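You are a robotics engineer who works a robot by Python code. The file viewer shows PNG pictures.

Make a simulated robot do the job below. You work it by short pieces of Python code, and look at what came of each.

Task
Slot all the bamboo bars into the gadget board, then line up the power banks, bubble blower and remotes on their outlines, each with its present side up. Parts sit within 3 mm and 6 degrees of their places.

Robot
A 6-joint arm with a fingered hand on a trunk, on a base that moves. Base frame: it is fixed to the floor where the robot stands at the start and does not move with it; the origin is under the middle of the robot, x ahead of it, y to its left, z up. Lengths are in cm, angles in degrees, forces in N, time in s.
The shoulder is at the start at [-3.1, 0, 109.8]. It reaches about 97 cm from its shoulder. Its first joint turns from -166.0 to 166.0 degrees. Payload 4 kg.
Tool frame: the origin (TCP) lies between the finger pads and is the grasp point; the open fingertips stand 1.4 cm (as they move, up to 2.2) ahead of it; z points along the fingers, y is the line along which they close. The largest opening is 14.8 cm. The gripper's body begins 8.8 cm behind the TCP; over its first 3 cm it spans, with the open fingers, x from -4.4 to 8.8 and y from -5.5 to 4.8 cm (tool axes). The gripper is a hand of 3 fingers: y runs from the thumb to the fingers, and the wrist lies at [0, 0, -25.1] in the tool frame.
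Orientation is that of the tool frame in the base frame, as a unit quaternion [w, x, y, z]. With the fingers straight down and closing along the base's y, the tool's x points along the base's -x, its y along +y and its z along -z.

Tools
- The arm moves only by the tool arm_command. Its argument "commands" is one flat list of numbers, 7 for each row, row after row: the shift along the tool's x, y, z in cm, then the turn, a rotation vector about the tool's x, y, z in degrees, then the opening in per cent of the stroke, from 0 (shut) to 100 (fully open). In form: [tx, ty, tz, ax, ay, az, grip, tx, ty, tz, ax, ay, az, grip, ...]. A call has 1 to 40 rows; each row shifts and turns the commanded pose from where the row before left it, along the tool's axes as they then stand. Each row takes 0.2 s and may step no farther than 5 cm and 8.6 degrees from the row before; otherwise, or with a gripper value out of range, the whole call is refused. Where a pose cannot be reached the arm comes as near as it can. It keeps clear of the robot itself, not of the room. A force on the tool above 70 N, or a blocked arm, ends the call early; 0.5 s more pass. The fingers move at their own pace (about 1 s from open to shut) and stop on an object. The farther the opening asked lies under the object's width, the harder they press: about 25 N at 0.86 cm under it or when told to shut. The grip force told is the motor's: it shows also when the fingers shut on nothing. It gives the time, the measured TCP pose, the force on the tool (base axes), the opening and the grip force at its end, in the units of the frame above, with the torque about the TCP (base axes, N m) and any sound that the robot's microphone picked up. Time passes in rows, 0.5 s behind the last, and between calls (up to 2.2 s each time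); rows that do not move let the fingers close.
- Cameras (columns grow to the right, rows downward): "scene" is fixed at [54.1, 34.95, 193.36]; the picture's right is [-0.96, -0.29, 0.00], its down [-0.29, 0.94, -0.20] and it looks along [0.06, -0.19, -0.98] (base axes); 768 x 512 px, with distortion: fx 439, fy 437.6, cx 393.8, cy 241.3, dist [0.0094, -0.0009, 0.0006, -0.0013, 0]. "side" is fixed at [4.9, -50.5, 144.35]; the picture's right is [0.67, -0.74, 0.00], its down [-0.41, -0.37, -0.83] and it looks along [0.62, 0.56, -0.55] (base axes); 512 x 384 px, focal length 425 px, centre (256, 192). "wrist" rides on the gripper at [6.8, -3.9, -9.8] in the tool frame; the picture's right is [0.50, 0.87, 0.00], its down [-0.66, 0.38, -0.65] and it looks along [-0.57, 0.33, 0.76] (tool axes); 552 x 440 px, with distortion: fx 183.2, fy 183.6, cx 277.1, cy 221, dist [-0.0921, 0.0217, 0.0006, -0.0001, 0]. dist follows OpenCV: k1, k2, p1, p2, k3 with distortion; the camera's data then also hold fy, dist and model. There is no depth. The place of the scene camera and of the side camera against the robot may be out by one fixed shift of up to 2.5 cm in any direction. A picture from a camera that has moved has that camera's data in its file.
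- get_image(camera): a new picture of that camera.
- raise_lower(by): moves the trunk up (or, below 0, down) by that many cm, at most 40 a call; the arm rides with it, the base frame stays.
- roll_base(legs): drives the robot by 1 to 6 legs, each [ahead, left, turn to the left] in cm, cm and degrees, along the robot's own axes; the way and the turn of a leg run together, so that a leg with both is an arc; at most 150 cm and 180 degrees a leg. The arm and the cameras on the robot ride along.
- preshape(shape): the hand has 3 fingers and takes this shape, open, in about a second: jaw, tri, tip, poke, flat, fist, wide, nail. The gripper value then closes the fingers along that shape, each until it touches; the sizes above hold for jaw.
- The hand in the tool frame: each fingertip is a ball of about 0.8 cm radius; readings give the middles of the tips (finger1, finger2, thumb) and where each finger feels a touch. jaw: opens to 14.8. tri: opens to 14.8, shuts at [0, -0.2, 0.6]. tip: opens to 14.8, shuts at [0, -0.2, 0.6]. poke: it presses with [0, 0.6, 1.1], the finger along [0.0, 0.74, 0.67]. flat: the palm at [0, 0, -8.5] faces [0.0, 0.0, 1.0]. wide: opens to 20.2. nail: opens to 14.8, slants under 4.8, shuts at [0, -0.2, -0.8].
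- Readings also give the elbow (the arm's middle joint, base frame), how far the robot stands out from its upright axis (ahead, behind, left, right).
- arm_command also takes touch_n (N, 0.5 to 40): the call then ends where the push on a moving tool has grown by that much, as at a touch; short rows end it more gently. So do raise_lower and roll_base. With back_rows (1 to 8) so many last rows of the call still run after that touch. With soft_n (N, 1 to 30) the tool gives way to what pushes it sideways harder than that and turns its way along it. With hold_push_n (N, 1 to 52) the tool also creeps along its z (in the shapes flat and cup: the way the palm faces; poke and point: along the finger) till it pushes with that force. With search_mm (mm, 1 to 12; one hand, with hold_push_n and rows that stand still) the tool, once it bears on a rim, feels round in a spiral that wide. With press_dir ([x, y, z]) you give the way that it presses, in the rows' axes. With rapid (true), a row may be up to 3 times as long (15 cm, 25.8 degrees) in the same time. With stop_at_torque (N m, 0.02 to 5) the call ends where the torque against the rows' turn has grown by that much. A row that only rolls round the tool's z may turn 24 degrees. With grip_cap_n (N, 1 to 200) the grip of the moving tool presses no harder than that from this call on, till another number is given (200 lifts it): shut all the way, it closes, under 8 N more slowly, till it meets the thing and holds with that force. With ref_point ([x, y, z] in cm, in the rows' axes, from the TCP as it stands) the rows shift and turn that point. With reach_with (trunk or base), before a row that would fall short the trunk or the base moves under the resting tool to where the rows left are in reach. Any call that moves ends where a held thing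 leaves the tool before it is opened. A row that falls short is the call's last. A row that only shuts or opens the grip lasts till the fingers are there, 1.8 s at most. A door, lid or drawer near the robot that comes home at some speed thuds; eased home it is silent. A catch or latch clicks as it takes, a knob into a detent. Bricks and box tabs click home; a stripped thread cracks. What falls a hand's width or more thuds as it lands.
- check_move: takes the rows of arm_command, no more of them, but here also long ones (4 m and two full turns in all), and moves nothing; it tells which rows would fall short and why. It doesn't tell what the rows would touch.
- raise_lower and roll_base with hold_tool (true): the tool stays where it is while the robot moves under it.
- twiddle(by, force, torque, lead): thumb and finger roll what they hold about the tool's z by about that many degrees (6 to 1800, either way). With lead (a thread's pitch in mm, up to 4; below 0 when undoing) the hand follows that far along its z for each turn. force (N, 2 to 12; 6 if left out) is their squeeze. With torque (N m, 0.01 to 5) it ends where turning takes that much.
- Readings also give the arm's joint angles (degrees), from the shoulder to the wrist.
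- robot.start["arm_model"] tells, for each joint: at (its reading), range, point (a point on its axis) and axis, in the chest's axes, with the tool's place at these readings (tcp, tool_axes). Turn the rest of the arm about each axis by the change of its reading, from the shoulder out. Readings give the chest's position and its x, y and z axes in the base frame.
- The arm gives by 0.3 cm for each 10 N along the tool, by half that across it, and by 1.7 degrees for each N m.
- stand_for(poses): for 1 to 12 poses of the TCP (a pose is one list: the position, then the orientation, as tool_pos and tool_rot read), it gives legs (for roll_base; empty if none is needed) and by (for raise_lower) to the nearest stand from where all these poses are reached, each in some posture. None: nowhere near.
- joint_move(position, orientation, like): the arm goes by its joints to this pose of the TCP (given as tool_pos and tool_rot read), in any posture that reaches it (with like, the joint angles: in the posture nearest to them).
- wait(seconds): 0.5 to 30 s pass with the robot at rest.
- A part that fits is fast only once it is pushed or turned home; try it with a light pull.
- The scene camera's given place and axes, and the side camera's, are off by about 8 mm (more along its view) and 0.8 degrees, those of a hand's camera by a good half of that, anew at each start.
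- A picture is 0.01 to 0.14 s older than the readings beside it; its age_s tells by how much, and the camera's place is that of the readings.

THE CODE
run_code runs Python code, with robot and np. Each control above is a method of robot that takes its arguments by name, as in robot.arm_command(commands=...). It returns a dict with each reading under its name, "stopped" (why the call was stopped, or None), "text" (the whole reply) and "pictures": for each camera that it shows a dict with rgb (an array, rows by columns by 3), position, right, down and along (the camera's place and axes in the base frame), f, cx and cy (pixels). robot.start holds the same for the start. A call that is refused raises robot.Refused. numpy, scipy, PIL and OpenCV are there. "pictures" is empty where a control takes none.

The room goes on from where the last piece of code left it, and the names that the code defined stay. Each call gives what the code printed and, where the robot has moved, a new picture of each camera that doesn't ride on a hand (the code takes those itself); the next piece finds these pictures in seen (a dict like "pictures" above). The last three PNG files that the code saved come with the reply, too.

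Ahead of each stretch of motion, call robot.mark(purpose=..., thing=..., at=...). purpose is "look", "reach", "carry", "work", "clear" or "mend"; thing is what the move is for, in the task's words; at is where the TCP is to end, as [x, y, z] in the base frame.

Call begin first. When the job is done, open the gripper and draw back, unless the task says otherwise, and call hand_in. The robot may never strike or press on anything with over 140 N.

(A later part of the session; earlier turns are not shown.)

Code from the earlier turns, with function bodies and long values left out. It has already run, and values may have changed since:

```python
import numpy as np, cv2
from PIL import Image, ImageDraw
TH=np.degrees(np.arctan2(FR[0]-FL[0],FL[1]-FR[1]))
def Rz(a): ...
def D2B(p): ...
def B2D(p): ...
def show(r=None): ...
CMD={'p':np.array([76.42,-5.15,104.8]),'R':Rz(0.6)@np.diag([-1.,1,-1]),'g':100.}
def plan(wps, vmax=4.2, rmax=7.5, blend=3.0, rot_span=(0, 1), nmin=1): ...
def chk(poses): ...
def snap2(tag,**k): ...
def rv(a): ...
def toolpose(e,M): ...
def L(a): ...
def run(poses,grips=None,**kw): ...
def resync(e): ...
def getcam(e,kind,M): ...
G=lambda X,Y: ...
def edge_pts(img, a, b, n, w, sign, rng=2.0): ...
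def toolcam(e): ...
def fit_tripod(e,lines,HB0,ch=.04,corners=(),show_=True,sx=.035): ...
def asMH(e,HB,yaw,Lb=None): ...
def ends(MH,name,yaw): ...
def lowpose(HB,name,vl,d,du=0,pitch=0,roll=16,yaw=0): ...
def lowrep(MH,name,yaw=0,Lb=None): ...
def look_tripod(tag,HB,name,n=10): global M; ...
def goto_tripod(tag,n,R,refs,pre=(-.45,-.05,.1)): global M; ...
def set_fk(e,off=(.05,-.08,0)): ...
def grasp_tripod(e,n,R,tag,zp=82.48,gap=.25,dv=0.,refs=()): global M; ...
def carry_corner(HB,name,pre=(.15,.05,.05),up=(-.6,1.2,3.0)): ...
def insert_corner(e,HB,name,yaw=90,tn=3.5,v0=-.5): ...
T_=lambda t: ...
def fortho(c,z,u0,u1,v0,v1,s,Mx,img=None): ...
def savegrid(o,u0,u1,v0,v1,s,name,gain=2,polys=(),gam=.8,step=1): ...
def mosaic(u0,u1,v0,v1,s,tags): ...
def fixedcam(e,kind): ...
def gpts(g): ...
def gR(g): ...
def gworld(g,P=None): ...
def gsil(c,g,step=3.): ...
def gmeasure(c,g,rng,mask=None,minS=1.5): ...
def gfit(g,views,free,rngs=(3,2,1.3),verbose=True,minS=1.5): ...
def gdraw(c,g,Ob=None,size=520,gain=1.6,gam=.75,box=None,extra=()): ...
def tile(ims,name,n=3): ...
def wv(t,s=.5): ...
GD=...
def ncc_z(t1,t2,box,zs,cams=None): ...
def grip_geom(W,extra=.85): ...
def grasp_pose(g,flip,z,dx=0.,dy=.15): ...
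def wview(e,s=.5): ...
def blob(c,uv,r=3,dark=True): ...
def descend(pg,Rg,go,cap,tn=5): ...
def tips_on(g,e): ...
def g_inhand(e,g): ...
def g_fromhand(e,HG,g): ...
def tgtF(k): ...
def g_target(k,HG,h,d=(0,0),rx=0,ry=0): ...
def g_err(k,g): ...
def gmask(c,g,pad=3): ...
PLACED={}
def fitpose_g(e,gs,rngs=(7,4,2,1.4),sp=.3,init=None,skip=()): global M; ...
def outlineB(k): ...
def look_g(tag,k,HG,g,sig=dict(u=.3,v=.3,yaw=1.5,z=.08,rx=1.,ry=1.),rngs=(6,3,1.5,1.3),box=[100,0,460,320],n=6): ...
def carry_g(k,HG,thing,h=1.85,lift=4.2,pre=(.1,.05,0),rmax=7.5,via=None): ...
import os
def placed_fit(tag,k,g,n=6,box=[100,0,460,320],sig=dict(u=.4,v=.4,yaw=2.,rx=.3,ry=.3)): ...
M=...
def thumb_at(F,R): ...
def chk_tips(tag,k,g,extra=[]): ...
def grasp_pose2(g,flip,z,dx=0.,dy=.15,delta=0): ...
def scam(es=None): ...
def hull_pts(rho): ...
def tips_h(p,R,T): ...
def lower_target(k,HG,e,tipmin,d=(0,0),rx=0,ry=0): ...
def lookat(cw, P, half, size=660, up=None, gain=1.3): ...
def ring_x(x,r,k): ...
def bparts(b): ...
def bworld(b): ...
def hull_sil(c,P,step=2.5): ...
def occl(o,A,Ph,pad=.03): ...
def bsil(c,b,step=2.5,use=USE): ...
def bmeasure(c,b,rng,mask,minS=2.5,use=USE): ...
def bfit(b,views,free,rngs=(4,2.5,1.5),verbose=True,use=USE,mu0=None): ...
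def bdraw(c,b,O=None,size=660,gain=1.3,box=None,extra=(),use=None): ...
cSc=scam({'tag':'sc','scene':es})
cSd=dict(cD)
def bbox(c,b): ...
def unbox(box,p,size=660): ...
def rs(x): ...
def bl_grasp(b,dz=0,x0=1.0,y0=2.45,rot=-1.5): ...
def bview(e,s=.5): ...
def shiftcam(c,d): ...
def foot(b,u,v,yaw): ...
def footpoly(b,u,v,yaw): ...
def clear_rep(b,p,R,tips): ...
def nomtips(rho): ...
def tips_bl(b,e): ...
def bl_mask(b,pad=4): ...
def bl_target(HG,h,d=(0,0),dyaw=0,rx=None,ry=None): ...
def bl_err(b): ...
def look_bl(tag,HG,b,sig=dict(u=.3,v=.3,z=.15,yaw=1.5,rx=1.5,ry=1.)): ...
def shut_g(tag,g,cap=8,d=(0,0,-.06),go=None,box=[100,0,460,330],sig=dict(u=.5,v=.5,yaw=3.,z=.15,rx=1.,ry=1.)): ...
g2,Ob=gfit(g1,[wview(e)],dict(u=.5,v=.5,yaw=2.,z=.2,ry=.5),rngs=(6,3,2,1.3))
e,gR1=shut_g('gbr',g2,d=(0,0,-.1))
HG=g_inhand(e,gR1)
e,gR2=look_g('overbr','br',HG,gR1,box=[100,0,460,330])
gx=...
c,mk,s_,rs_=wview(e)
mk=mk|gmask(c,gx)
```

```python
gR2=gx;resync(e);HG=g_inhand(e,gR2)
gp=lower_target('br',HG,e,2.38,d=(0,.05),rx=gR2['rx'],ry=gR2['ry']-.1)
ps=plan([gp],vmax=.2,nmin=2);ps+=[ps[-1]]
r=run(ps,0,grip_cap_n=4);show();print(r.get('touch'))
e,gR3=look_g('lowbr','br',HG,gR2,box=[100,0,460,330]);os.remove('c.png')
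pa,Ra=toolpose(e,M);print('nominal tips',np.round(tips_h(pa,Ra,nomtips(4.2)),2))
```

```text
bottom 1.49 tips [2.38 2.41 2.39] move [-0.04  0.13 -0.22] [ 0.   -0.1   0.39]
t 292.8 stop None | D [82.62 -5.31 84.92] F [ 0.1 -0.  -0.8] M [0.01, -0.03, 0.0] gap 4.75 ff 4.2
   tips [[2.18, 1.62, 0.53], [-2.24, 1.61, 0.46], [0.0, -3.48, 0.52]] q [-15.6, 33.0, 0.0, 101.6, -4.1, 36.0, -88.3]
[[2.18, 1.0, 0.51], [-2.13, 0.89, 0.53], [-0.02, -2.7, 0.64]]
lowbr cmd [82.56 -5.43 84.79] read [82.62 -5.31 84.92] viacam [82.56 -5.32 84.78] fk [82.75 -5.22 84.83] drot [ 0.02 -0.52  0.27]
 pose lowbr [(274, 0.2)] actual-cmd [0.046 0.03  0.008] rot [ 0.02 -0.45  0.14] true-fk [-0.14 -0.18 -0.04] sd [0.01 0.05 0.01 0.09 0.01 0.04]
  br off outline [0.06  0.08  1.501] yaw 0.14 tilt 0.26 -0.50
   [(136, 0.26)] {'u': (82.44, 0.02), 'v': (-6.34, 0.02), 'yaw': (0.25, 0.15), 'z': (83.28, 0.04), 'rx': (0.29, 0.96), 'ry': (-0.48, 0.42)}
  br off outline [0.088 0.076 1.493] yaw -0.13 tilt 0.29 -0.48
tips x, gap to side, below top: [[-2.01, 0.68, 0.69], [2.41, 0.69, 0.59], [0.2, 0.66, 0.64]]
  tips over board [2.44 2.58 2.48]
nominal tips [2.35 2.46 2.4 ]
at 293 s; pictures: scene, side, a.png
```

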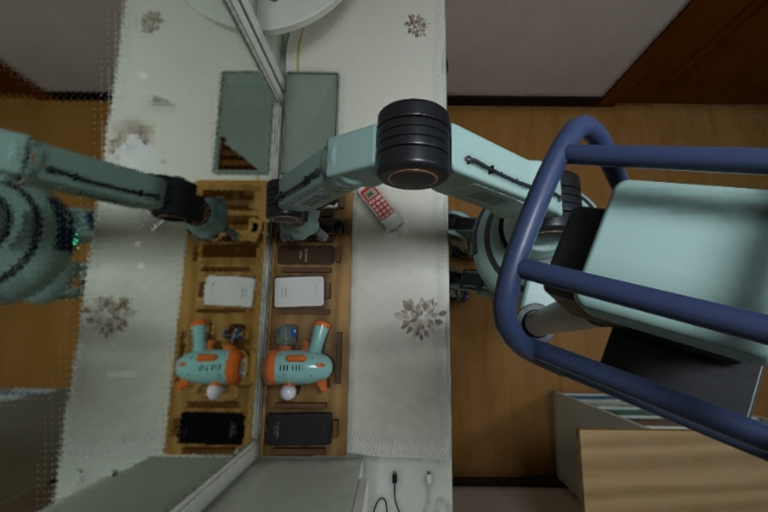

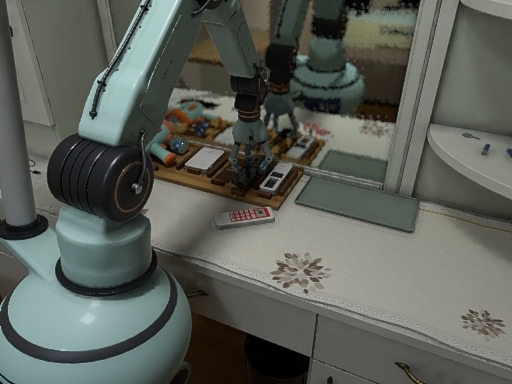

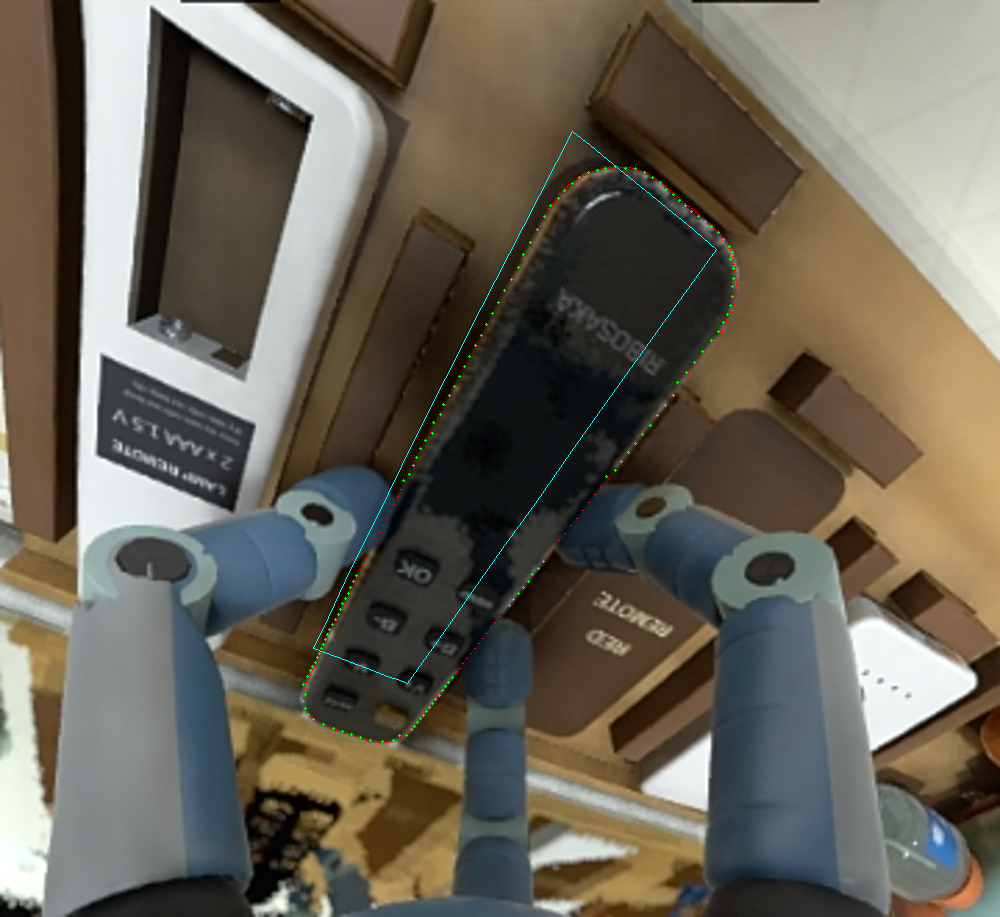

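```python
R=Rz(TH)@rv([0,.45,0])@Rz(-TH)@CMD['R'];p=CMD['p']+D2B([-.03,0,.02])
robot.mark(purpose='clear',thing='black remote',at=L(p))
r=run([(p,R)]*5,[0,0,43,43,43]);show();print(r.get('touch'))
e,gP=placed_fit('relbr','br',gR3,box=[100,0,460,330],sig=dict(u=.4,v=.4,yaw=2.,rx=.3,ry=.3,z=.1))
pa,Ra=toolpose(e,M);print('  tips over board',np.round([(pa+Ra@t)[2]-M['zb'] for t in np.array(e['state']['fingertips'])],2))
```

```text
t 294.5 stop None | D [82.64 -5.31 84.84] F [-0.2  0.3  1.2] M [-0.04, -0.03, -0.01] gap 6.34 ff 0.1
   tips [[3.38, 1.99, 0.65], [-3.4, 2.0, 0.51], [0.02, -4.0, 0.61]] q [-15.6, 33.2, 0.0, 101.2, -4.0, 36.8, -88.4]
None
relbr cmd [82.53 -5.43 84.81] read [82.64 -5.31 84.84] viacam [82.55 -5.37 84.84] fk [82.65 -5.21 84.82] drot [ 0.19 -0.48  0.27]
 pose relbr [(255, 0.24)] actual-cmd [0.056 0.023 0.063] rot [ 0.01 -0.38  0.14] true-fk [-0.07 -0.2   0.05] sd [0.01 0.05 0.01 0.08 0.01 0.04]
   [(141, 0.3)] {'u': (82.44, 0.02), 'v': (-6.38, 0.02), 'yaw': (1.46, 0.18), 'rx': (0.0, 0.3), 'ry': (-0.09, 0.27), 'z': (81.87, 0.04)}
  br off outline [0.084 0.038 0.079] yaw 1.08 tilt 0.00 -0.09
  tips over board [2.41 2.59 2.47]
at 295 s; pictures: scene, side, a.png
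```

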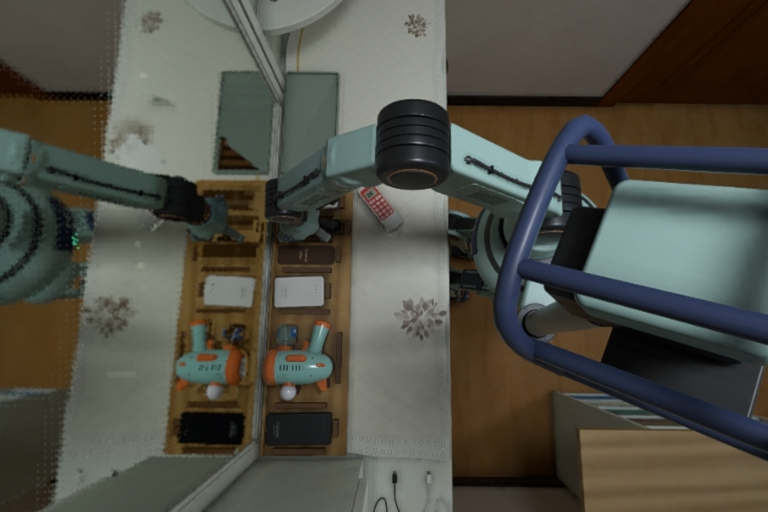

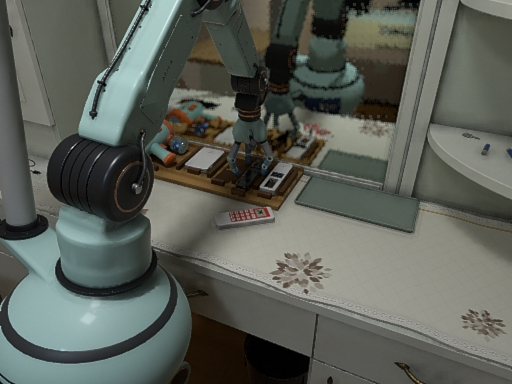

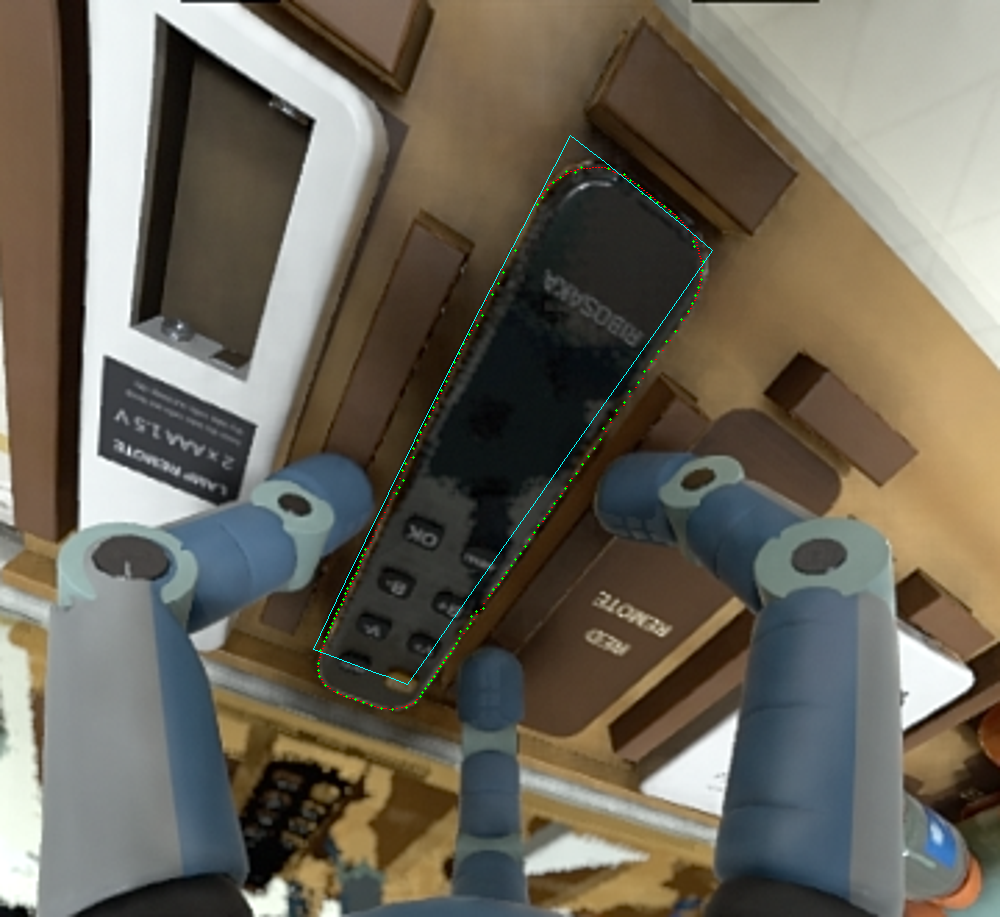

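```python
PLACED['br']=gP
g=dict(GD['rr']);rc,go=grip_geom(g['W']);go+=2
ph,Rh=grasp_pose(g,True,80.4+g['H']+.1+3.0,dx=0.,dy=.1);print(B2D(ph),go)
resync(e);c0=CMD['p'].copy();R=CMD['R']
ps=plan([(c0+[0,0,2.8],R),(ph+[0,0,1.5],Rh),(ph,Rh)],blend=1.5,vmax=4.2,rmax=8.);ps+=[ps[-1]]*2
print(len(ps),chk(ps))
robot.mark(purpose='reach',thing='red remote',at=L(ph-[0,0,3]))
r=run(ps,[43]*2+[go]*(len(ps)-2));show()
e=snap2('hovrr',cams=('wrist','side'),n=6);set_fk(e,off=(-.05,-.12,0))
g1,Ob=gfit(g,[wview(e)],dict(u=.5,v=.5,yaw=2.,H=.15,W=.05,L=.05,rt=.2,rb=.2,r=.2),rngs=(8,4,2,1.3));tips_on(g1,e)
gdraw(getcam(e,'wrist',M),g1,Ob[0],size=1300,box=[40,0,520,340],gain=1.2,gam=.9).save('a.png')
```

```text
[ 65.5517821  -11.8167555   85.74262471] 59
12 every row is in reach
t 297.0 stop None | D [ 65.63 -11.81  85.83] F [-0.3  0.3  0.1] M [0.02, 0.04, 0.0] gap 8.72 ff 0.1
   tips [[4.58, 2.6, 0.57], [-4.57, 2.58, 0.58], [-0.01, -5.23, 0.63]] q [-4.5, 16.8, 0.0, 133.6, -2.3, 20.7, -47.4]
hovrr cmd [ 65.55 -11.82  85.74] read [ 65.63 -11.81  85.83] viacam [ 65.47 -11.84  85.91] fk [ 65.59 -11.79  85.84] drot [-0.14 -0.07  0.19]
   [(107, 0.43)] {'u': (64.65, 0.03), 'v': (-12.52, 0.02), 'yaw': (-53.44, 0.24), 'H': (1.94, 0.11), 'W': (4.96, 0.04), 'L': (14.33, 0.05), 'rt': (0.74, 0.15), 'rb': (0.52, 0.2), 'r': (1.01, 0.09)}
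tips x, gap to side, below top: [[-4.58, 1.09, -2.93], [4.57, 1.24, -2.93], [0.16, 1.69, -2.88]]
at 297 s; pictures: scene, side, a.png
```

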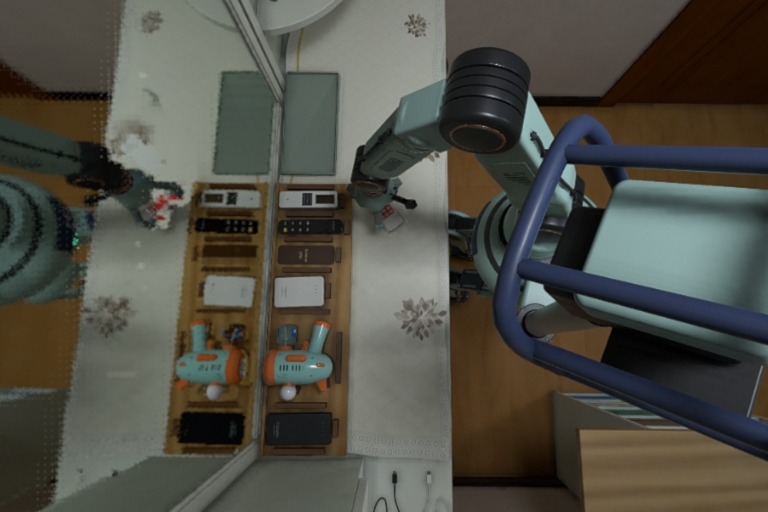

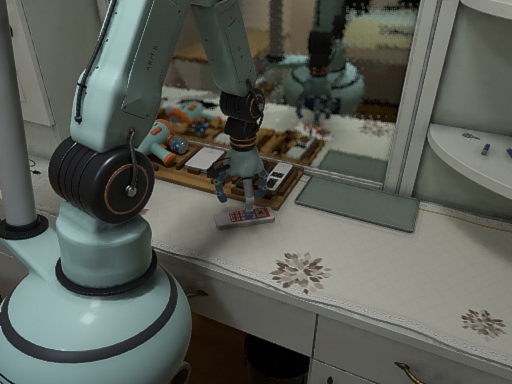

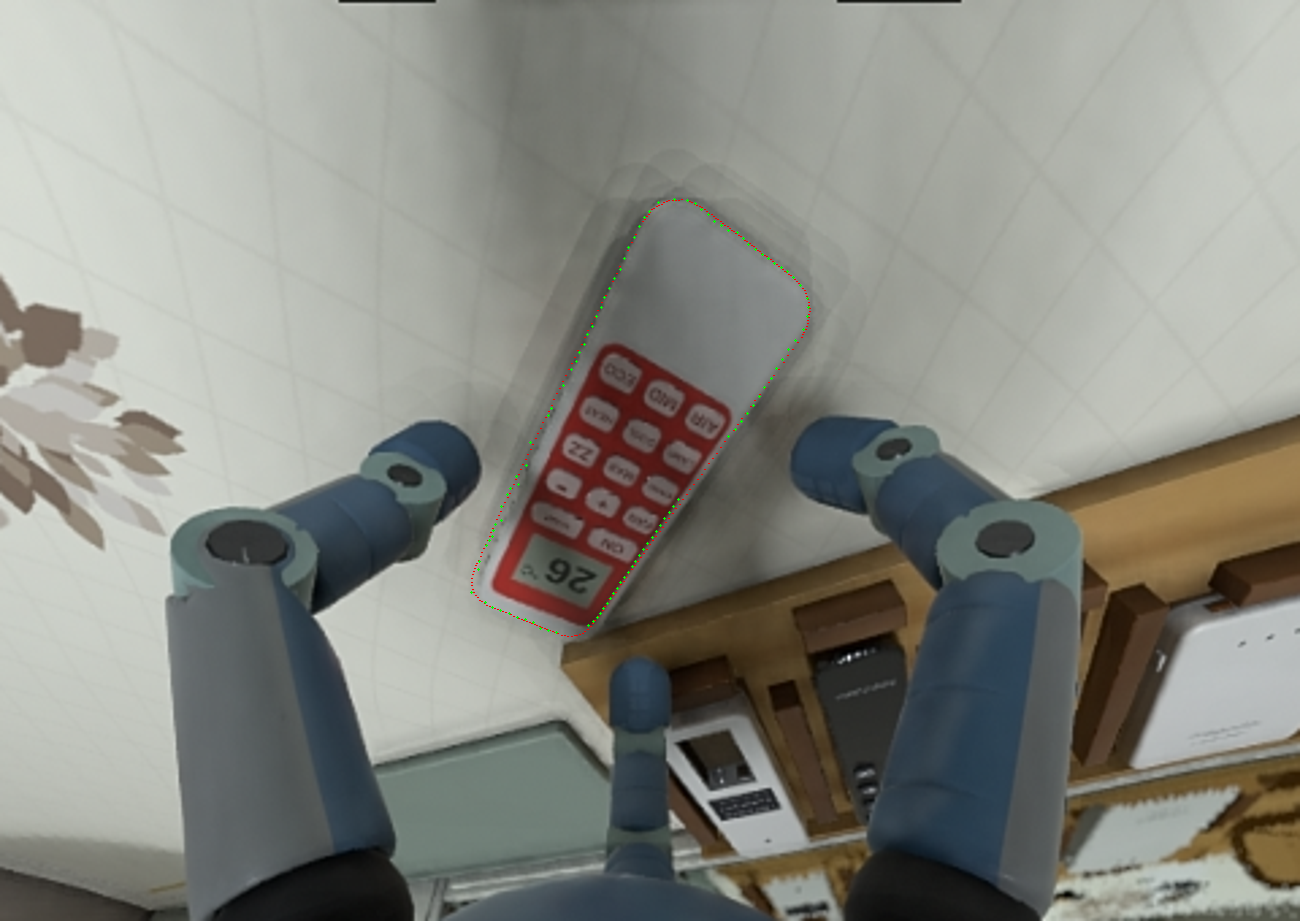

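```python
cw=getcam(e,'wrist',M)
pan=dict(g1);off=1.85
pan.update(u=g1['u']+off*np.cos(np.radians(g1['yaw'])),v=g1['v']+off*np.sin(np.radians(g1['yaw'])),z=82.5,H=.01,L=9.6,W=4.2,r=.5,rt=.004,rb=.004)
def redcam(c):
    c=dict(c);a=c['rgb'].astype(np.float32);k=np.clip(a[...,0]-(a[...,1]+a[...,2])/2,0,255)*1.5;c['rgb']=np.dstack([k,k,k]);return c
x0=T_('prebr');x1=T_('relwb');
cS1=dict(cSc);cD1=dict(cSd)
vw=[(redcam(cw),None,.4,1.)]
vf=[(redcam(cS1),None,.3,.5),(redcam(cD1),None,.3,.6)]
p1,Ob=gfit(pan,vw,dict(u=.5,v=.5,yaw=2,L=.5,W=.4,r=.2),rngs=(7,4,2,1.3))
p2,Ob2=gfit(p1,vf,dict(u=.5,v=.5,yaw=2,L=.5,W=.4,z=.5),rngs=(4,3,2))
p3,Ob3=gfit(p1,vw+vf,dict(u=.5,v=.5,yaw=2,L=.5,W=.4,z=.5,r=.2),rngs=(4,3,2))
im=cw['rgb'][60:250,200:350];a=np.clip((im-60)*3.2,0,255).astype(np.uint8);Image.fromarray(a).resize((900,1140),Image.BICUBIC).save('b.png')
tile([gdraw(cw,p3,Ob3[0],size=600,gain=1.2),gdraw(cS1,p3,Ob3[1],size=600,gain=1.2),gdraw(cD1,p3,Ob3[2],size=600,gain=1.2)],'a.png',3)
```

```text
[(85, 0.13)] {'u': (65.64, 0.01), 'v': (-13.68, 0.02), 'yaw': (-52.02, 0.27), 'L': (8.43, 0.04), 'W': (4.06, 0.02), 'r': (0.5, 0.1)}
   [(26, 0.09), (25, 0.17)] {'u': (65.86, 0.03), 'v': (-13.74, 0.03), 'yaw': (-51.72, 0.49), 'L': (8.77, 0.06), 'W': (4.33, 0.04), 'z': (82.26, 0.03)}
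   [(87, 0.17), (24, 0.36), (24, 0.19)] {'u': (65.78, 0.02), 'v': (-13.77, 0.02), 'yaw': (-51.83, 0.26), 'L': (8.61, 0.04), 'W': (4.16, 0.02), 'z': (82.26, 0.03), 'r': (0.54, 0.1)}
at 297 s; pictures: b.png, a.png
```

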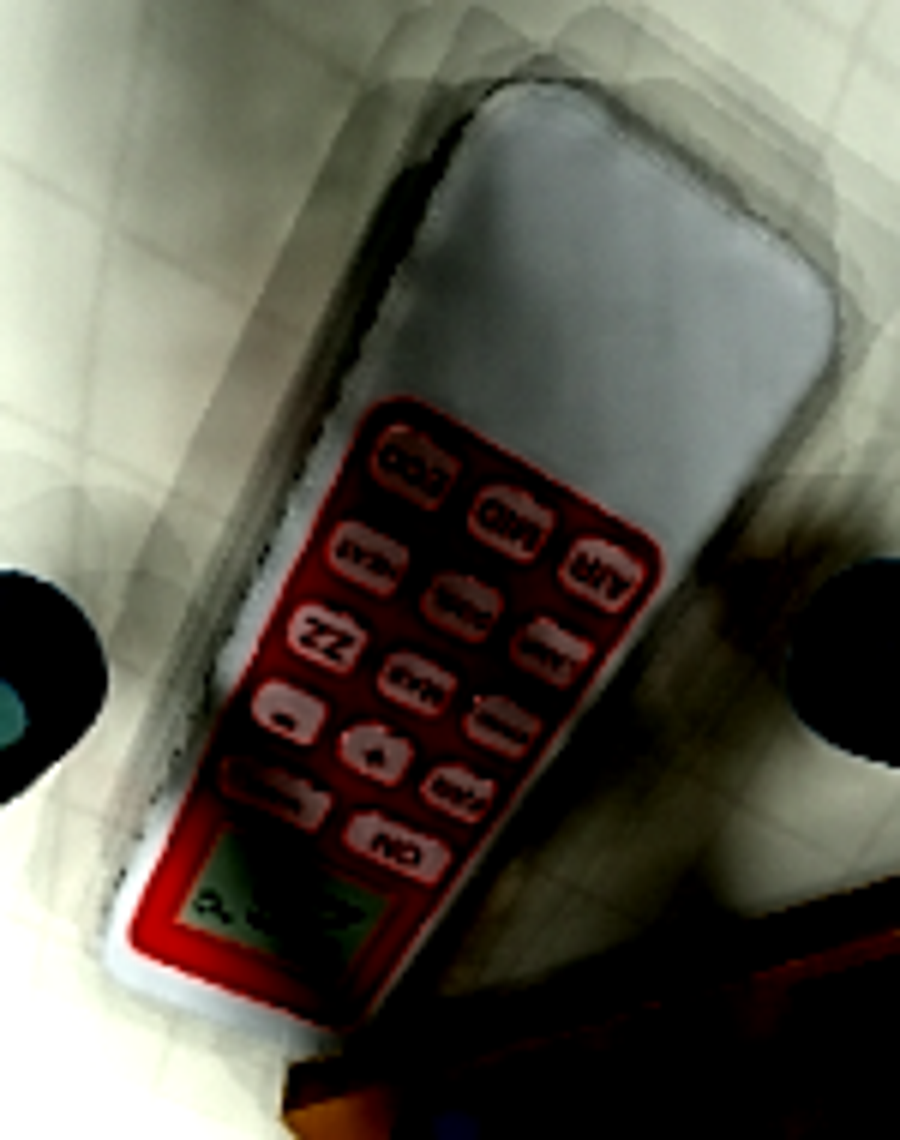

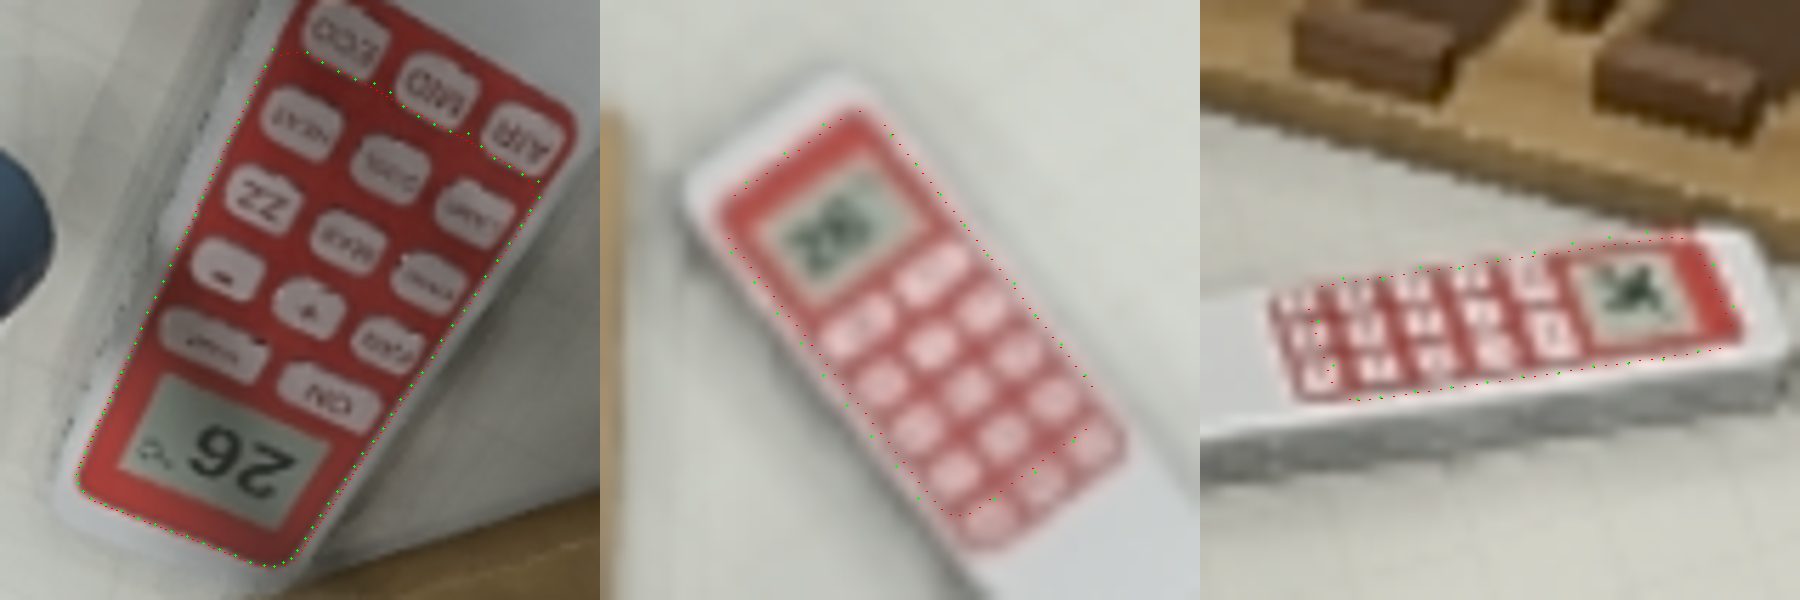

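```python
hd=lambda g:np.array([np.cos(np.radians(g['yaw'])),np.sin(np.radians(g['yaw']))])
p4=dict(p3);p4['L']+=1.15;p4['u'],p4['v']=np.array([p3['u'],p3['v']])-.575*hd(p3)
p4,Ob3=gfit(p4,vw+vf,dict(u=.5,v=.5,yaw=2,L=.5,W=.4,z=.5,r=.2),rngs=(3,2))
gR0=dict(g1,u=64.74,v=-12.45,yaw=p4['yaw'],z=80.33,H=p4['z']-80.33,rt=.4,W=4.93,L=14.4)
resync(e)
pg,Rg=grasp_pose(gR0,True,p4['z']+.03,dx=0.,dy=.12);print(B2D(pg),B2D(pg-CMD['p']))
r=descend(pg,Rg,59,8);print(r.get('touch'))
eH=e
e=snap2('prerr',cams=('wrist','side'),n=6);set_fk(e,off=(-.05,-.12,0));cw2=getcam(e,'wrist',M)
p5,Ob5=gfit(p4,[(redcam(cw2),None,.4,1.)],dict(u=.5,v=.5,yaw=2,z=.3),rngs=(5,3,2,1.3))
g2=dict(gR0,u=gR0['u']+p5['u']-p4['u'],v=gR0['v']+p5['v']-p4['v'],z=gR0['z']+p5['z']-p4['z'],yaw=p5['yaw']);tips_on(g2,e)
tile([gdraw(cw2,p5,Ob5[0],size=800,box=[150,30,400,300],gain=1.3),gdraw(cw2,g2,None,size=800,box=[150,30,400,300],gain=1.5,gam=1.3)],'a.png',2)
```

```text
[(98, 0.15), (26, 0.32), (29, 0.21)] {'u': (65.46, 0.02), 'v': (-13.35, 0.02), 'yaw': (-51.8, 0.22), 'L': (9.66, 0.04), 'W': (4.16, 0.02), 'z': (82.25, 0.03), 'r': (0.53, 0.07)}
[ 65.63714716 -11.7439336   82.28393457] [ 0.10525993  0.18708611 -3.55933893]
t 299.0 stop None | D [ 65.82 -11.5   82.46] F [ 0.6 -0.5  0. ] M [0.02, -0.05, -0.01] gap 8.72 ff 0.0
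   tips [[4.58, 2.6, 0.57], [-4.57, 2.58, 0.58], [-0.01, -5.23, 0.63]] q [-5.0, 22.5, 0.0, 133.3, -3.3, 15.4, -46.3]
None
prerr cmd [ 65.64 -11.74  82.28] read [ 65.82 -11.5   82.46] viacam [ 65.65 -11.43  82.41] fk [ 65.75 -11.45  82.39] drot [-0.14 -0.07  0.13]
   [(108, 0.13)] {'u': (65.45, 0.02), 'v': (-13.35, 0.01), 'yaw': (-51.95, 0.2), 'z': (82.12, 0.03)}
tips x, gap to side, below top: [[-4.67, 1.42, 0.3], [4.48, 1.43, 0.29], [-0.05, 1.47, 0.34]]
at 299 s; pictures: scene, side, a.png
```

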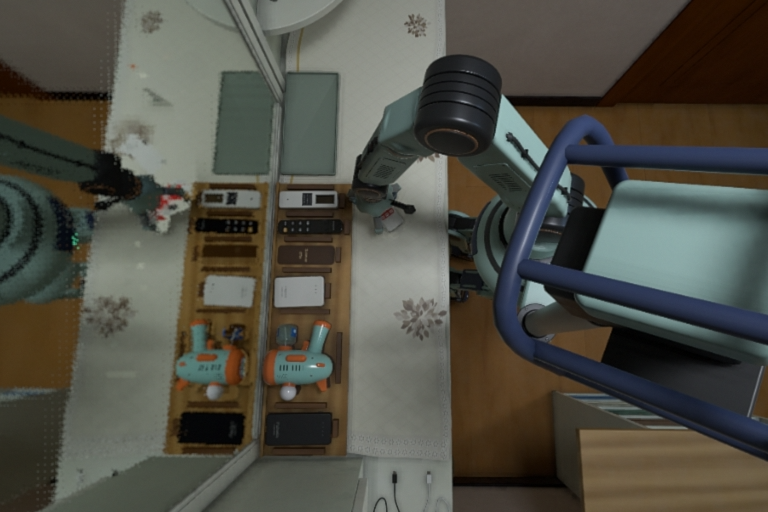

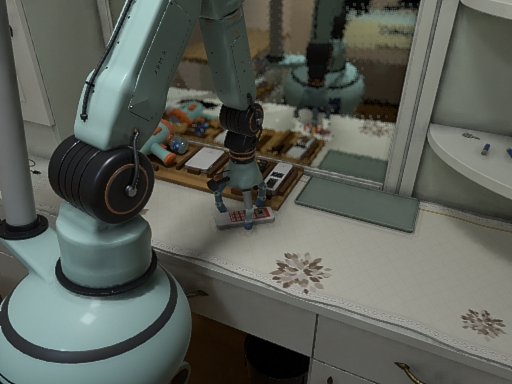

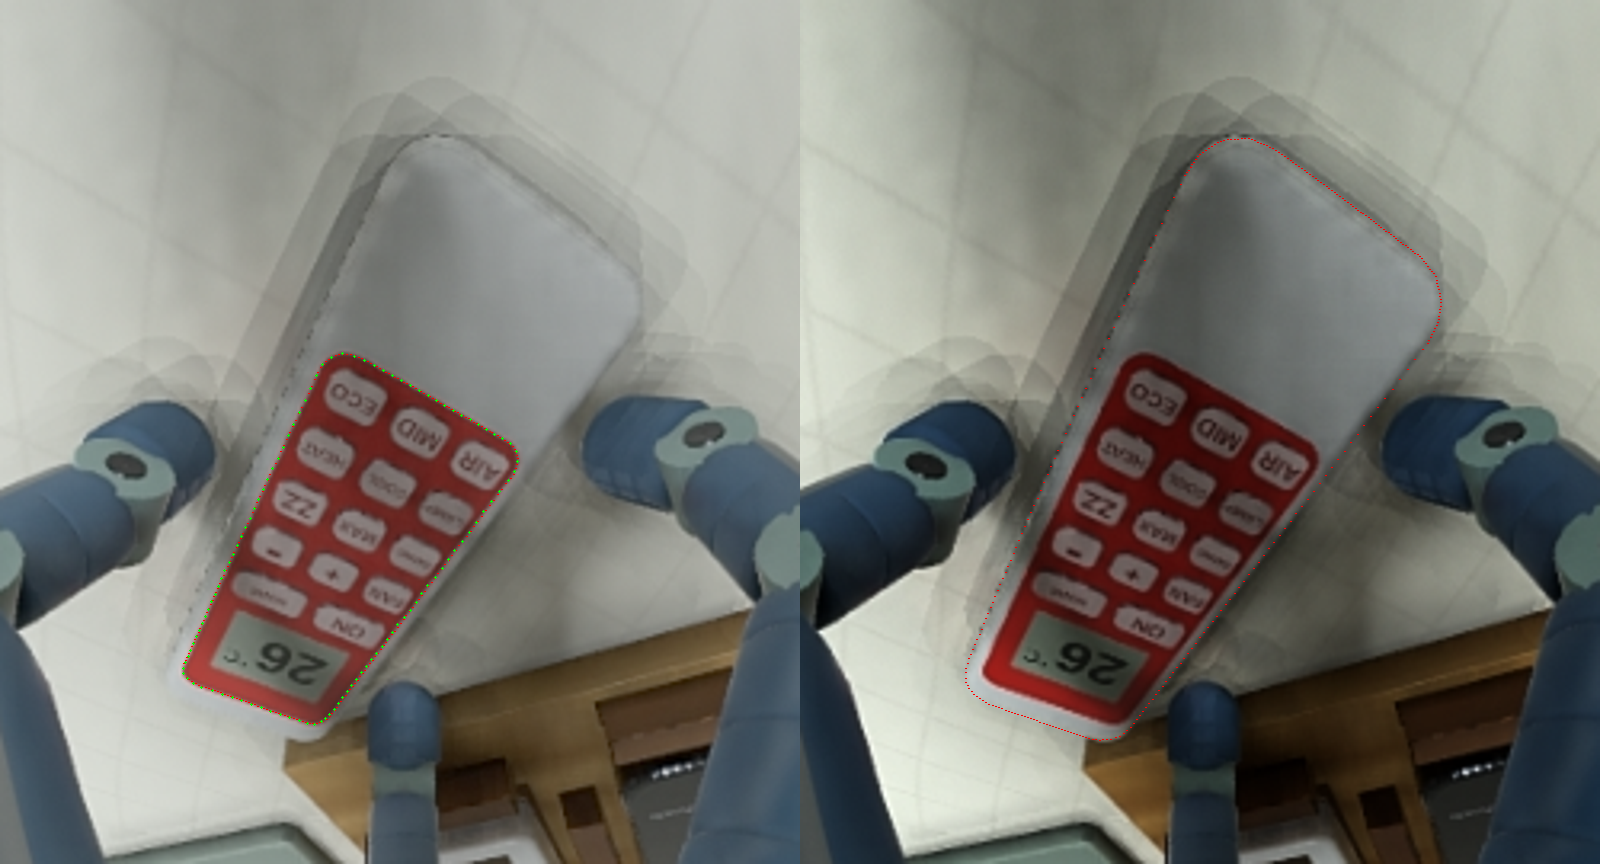

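```python
e,gR1=shut_g('grr',g2,d=(0,0,-.2),sig=dict(u=.3,v=.3,yaw=2.,z=.08,rx=.5,ry=.5))
cw3=getcam(e,'wrist',M);p6,Ob5=gfit(p5,[(redcam(cw3),None,.4,1.)],dict(u=.5,v=.5,yaw=2,z=.3),rngs=(7,4,2,1.3))
g3r=dict(gR0,u=gR0['u']+p6['u']-p4['u'],v=gR0['v']+p6['v']-p4['v'],z=gR0['z']+p6['z']-p4['z'],yaw=p6['yaw']);tips_on(g3r,e);print(g3r)
```

```text
t 300.9 stop None | D [ 65.77 -11.42  82.27] F [ 0.2  0.4 -0.9] M [0.05, 0.0, 0.02] gap 6.27 ff 7.6
   tips [[2.72, 1.78, 0.31], [-2.64, 1.79, 0.47], [0.07, -4.31, 0.61]] q [-5.0, 22.8, 0.0, 133.3, -3.4, 15.1, -46.3]
[[2.69, 1.32, 0.39], [-2.68, 1.25, 0.56], [0.09, -3.79, 0.66]]
grr cmd [ 65.64 -11.74  82.08] read [ 65.77 -11.42  82.27] viacam [ 65.78 -11.42  82.15] fk [ 65.73 -11.45  82.2 ] drot [-0.03 -0.11  0.13]
   [(99, 0.35)] {'u': (64.61, 0.02), 'v': (-12.37, 0.02), 'yaw': (-52.07, 0.19), 'z': (80.13, 0.04), 'rx': (-0.09, 0.47), 'ry': (-0.32, 0.33)}
tips x, gap to side, below top: [[-2.69, 0.61, 0.16], [2.67, 0.65, 0.34], [-0.01, 0.54, 0.48]]
   [(110, 0.11)] {'u': (65.4, 0.01), 'v': (-13.32, 0.01), 'yaw': (-51.82, 0.19), 'z': (82.18, 0.03)}
tips x, gap to side, below top: [[-2.76, 0.6, 0.31], [2.6, 0.61, 0.46], [-0.1, 0.56, 0.6]]
{'u': 64.67847307754633, 'v': -12.415785588725399, 'z': 80.26081059202505, 'yaw': -51.81576967721409, 'L': 14.4, 'W': 4.93, 'H': 1.9239345651024706, 'r': 1.0112066389216765, 'rt': 0.4, 'rb': 0.516110165389663}
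at 301 s; pictures: scene, side, a.png
```

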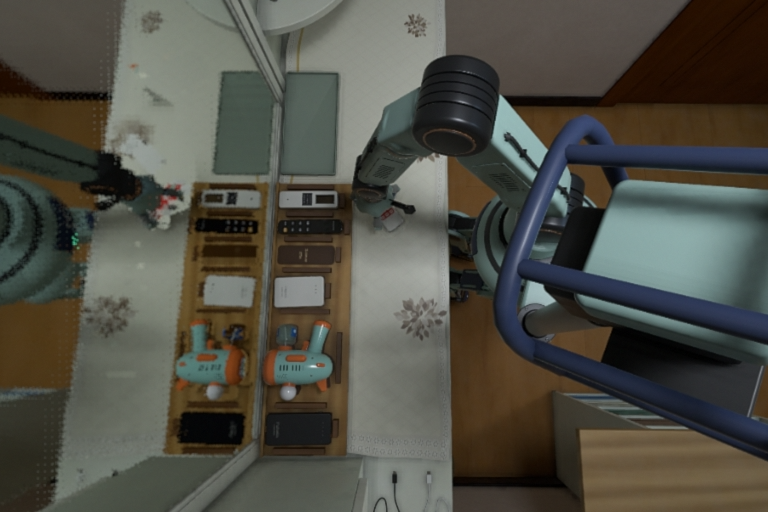

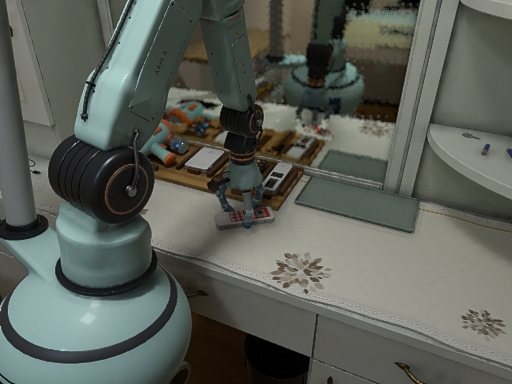

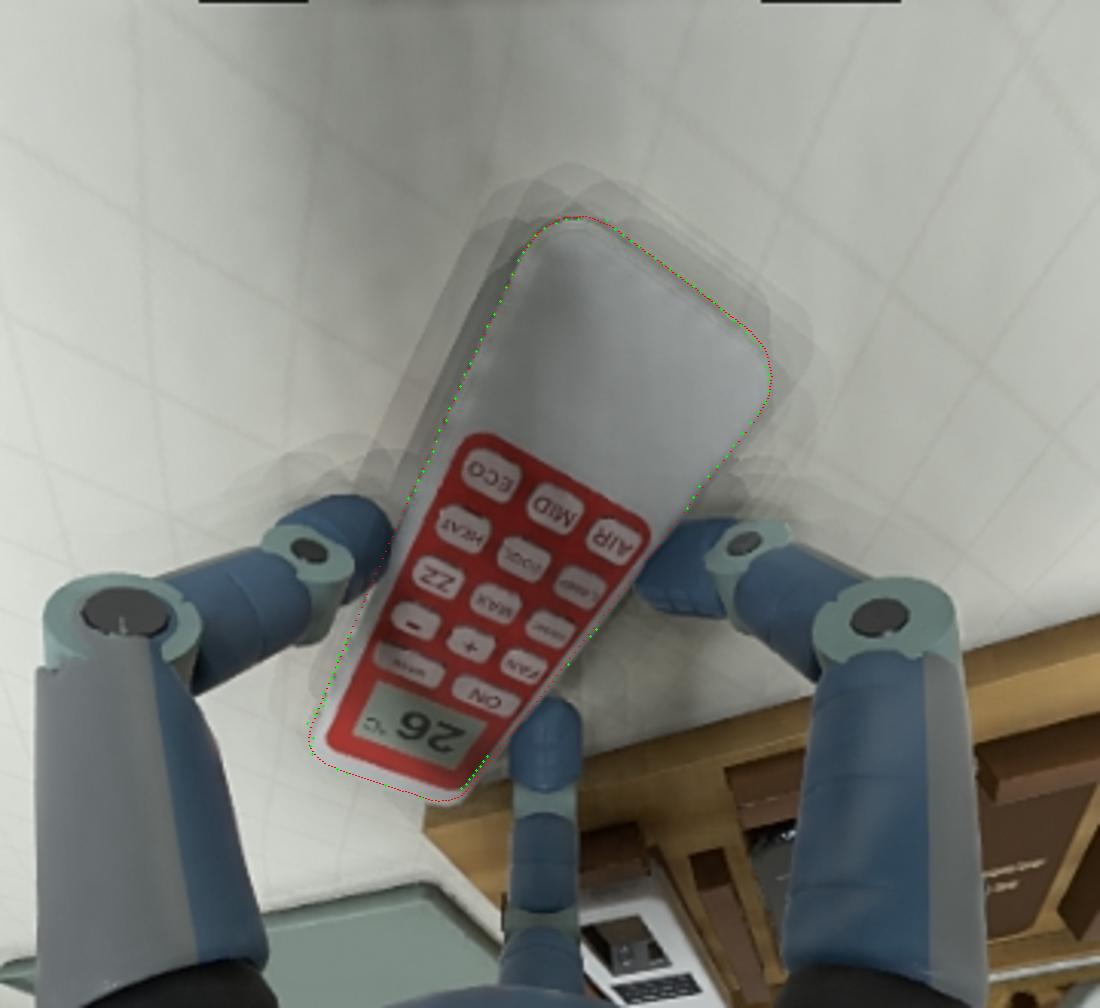

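```python
resync(e);HG=g_inhand(e,g3r)
r=carry_g('rr',HG,'red remote',h=1.85,lift=4.6,pre=(.05,.0,0),rmax=7.5)
e,gR2=look_g('overrr','rr',HG,g3r,box=[100,0,460,330],sig=dict(u=.3,v=.3,yaw=1.5,z=.1,rx=1.,ry=1.,W=.04,r=.1,rt=.1))
```

```text
13 every row is in reach
t 303.8 stop None | D [83.5   2.32 85.4 ] F [-0.2  0.7 -0.8] M [0.01, -0.04, 0.0] gap 6.15 ff 7.8
   tips [[2.83, 1.69, 0.47], [-2.71, 1.65, 0.54], [0.07, -4.4, 0.58]] q [-23.9, 34.6, 0.0, 97.6, -5.2, 40.0, -79.1]
[[2.75, 1.11, 0.55], [-2.77, 1.05, 0.53], [-0.08, -3.89, 0.62]]
overrr cmd [83.29  2.06 85.57] read [83.5   2.32 85.4 ] viacam [83.47  2.46 85.61] fk [83.54  2.44 85.46] drot [0.18 0.44 0.07]
 pose overrr [(187, 0.22)] actual-cmd [ 0.07   0.241 -0.109] rot [ 0.16  0.51 -0.05] true-fk [-0.18 -0.14 -0.  ] sd [0.01 0.08 0.01 0.12 0.01 0.03]
  rr off outline [0.103 0.246 1.738] yaw -0.05 tilt 0.16 0.51
   [(128, 0.12)] {'u': (83.39, 0.01), 'v': (0.88, 0.02), 'yaw': (0.15, 0.15), 'z': (83.48, 0.06), 'rx': (0.11, 0.84), 'ry': (0.83, 0.4), 'W': (4.94, 0.03), 'r': (0.93, 0.05), 'rt': (0.42, 0.09)}
  rr off outline [0.106 0.106 1.685] yaw -0.23 tilt 0.11 0.83
tips x, gap to side, below top: [[-2.89, 0.63, 0.43], [2.65, 0.61, 0.46], [-0.11, 0.51, 0.52]]
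  tips over board [3.23 3.11 3.08]
at 304 s; pictures: scene, side, c.png, a.png
```

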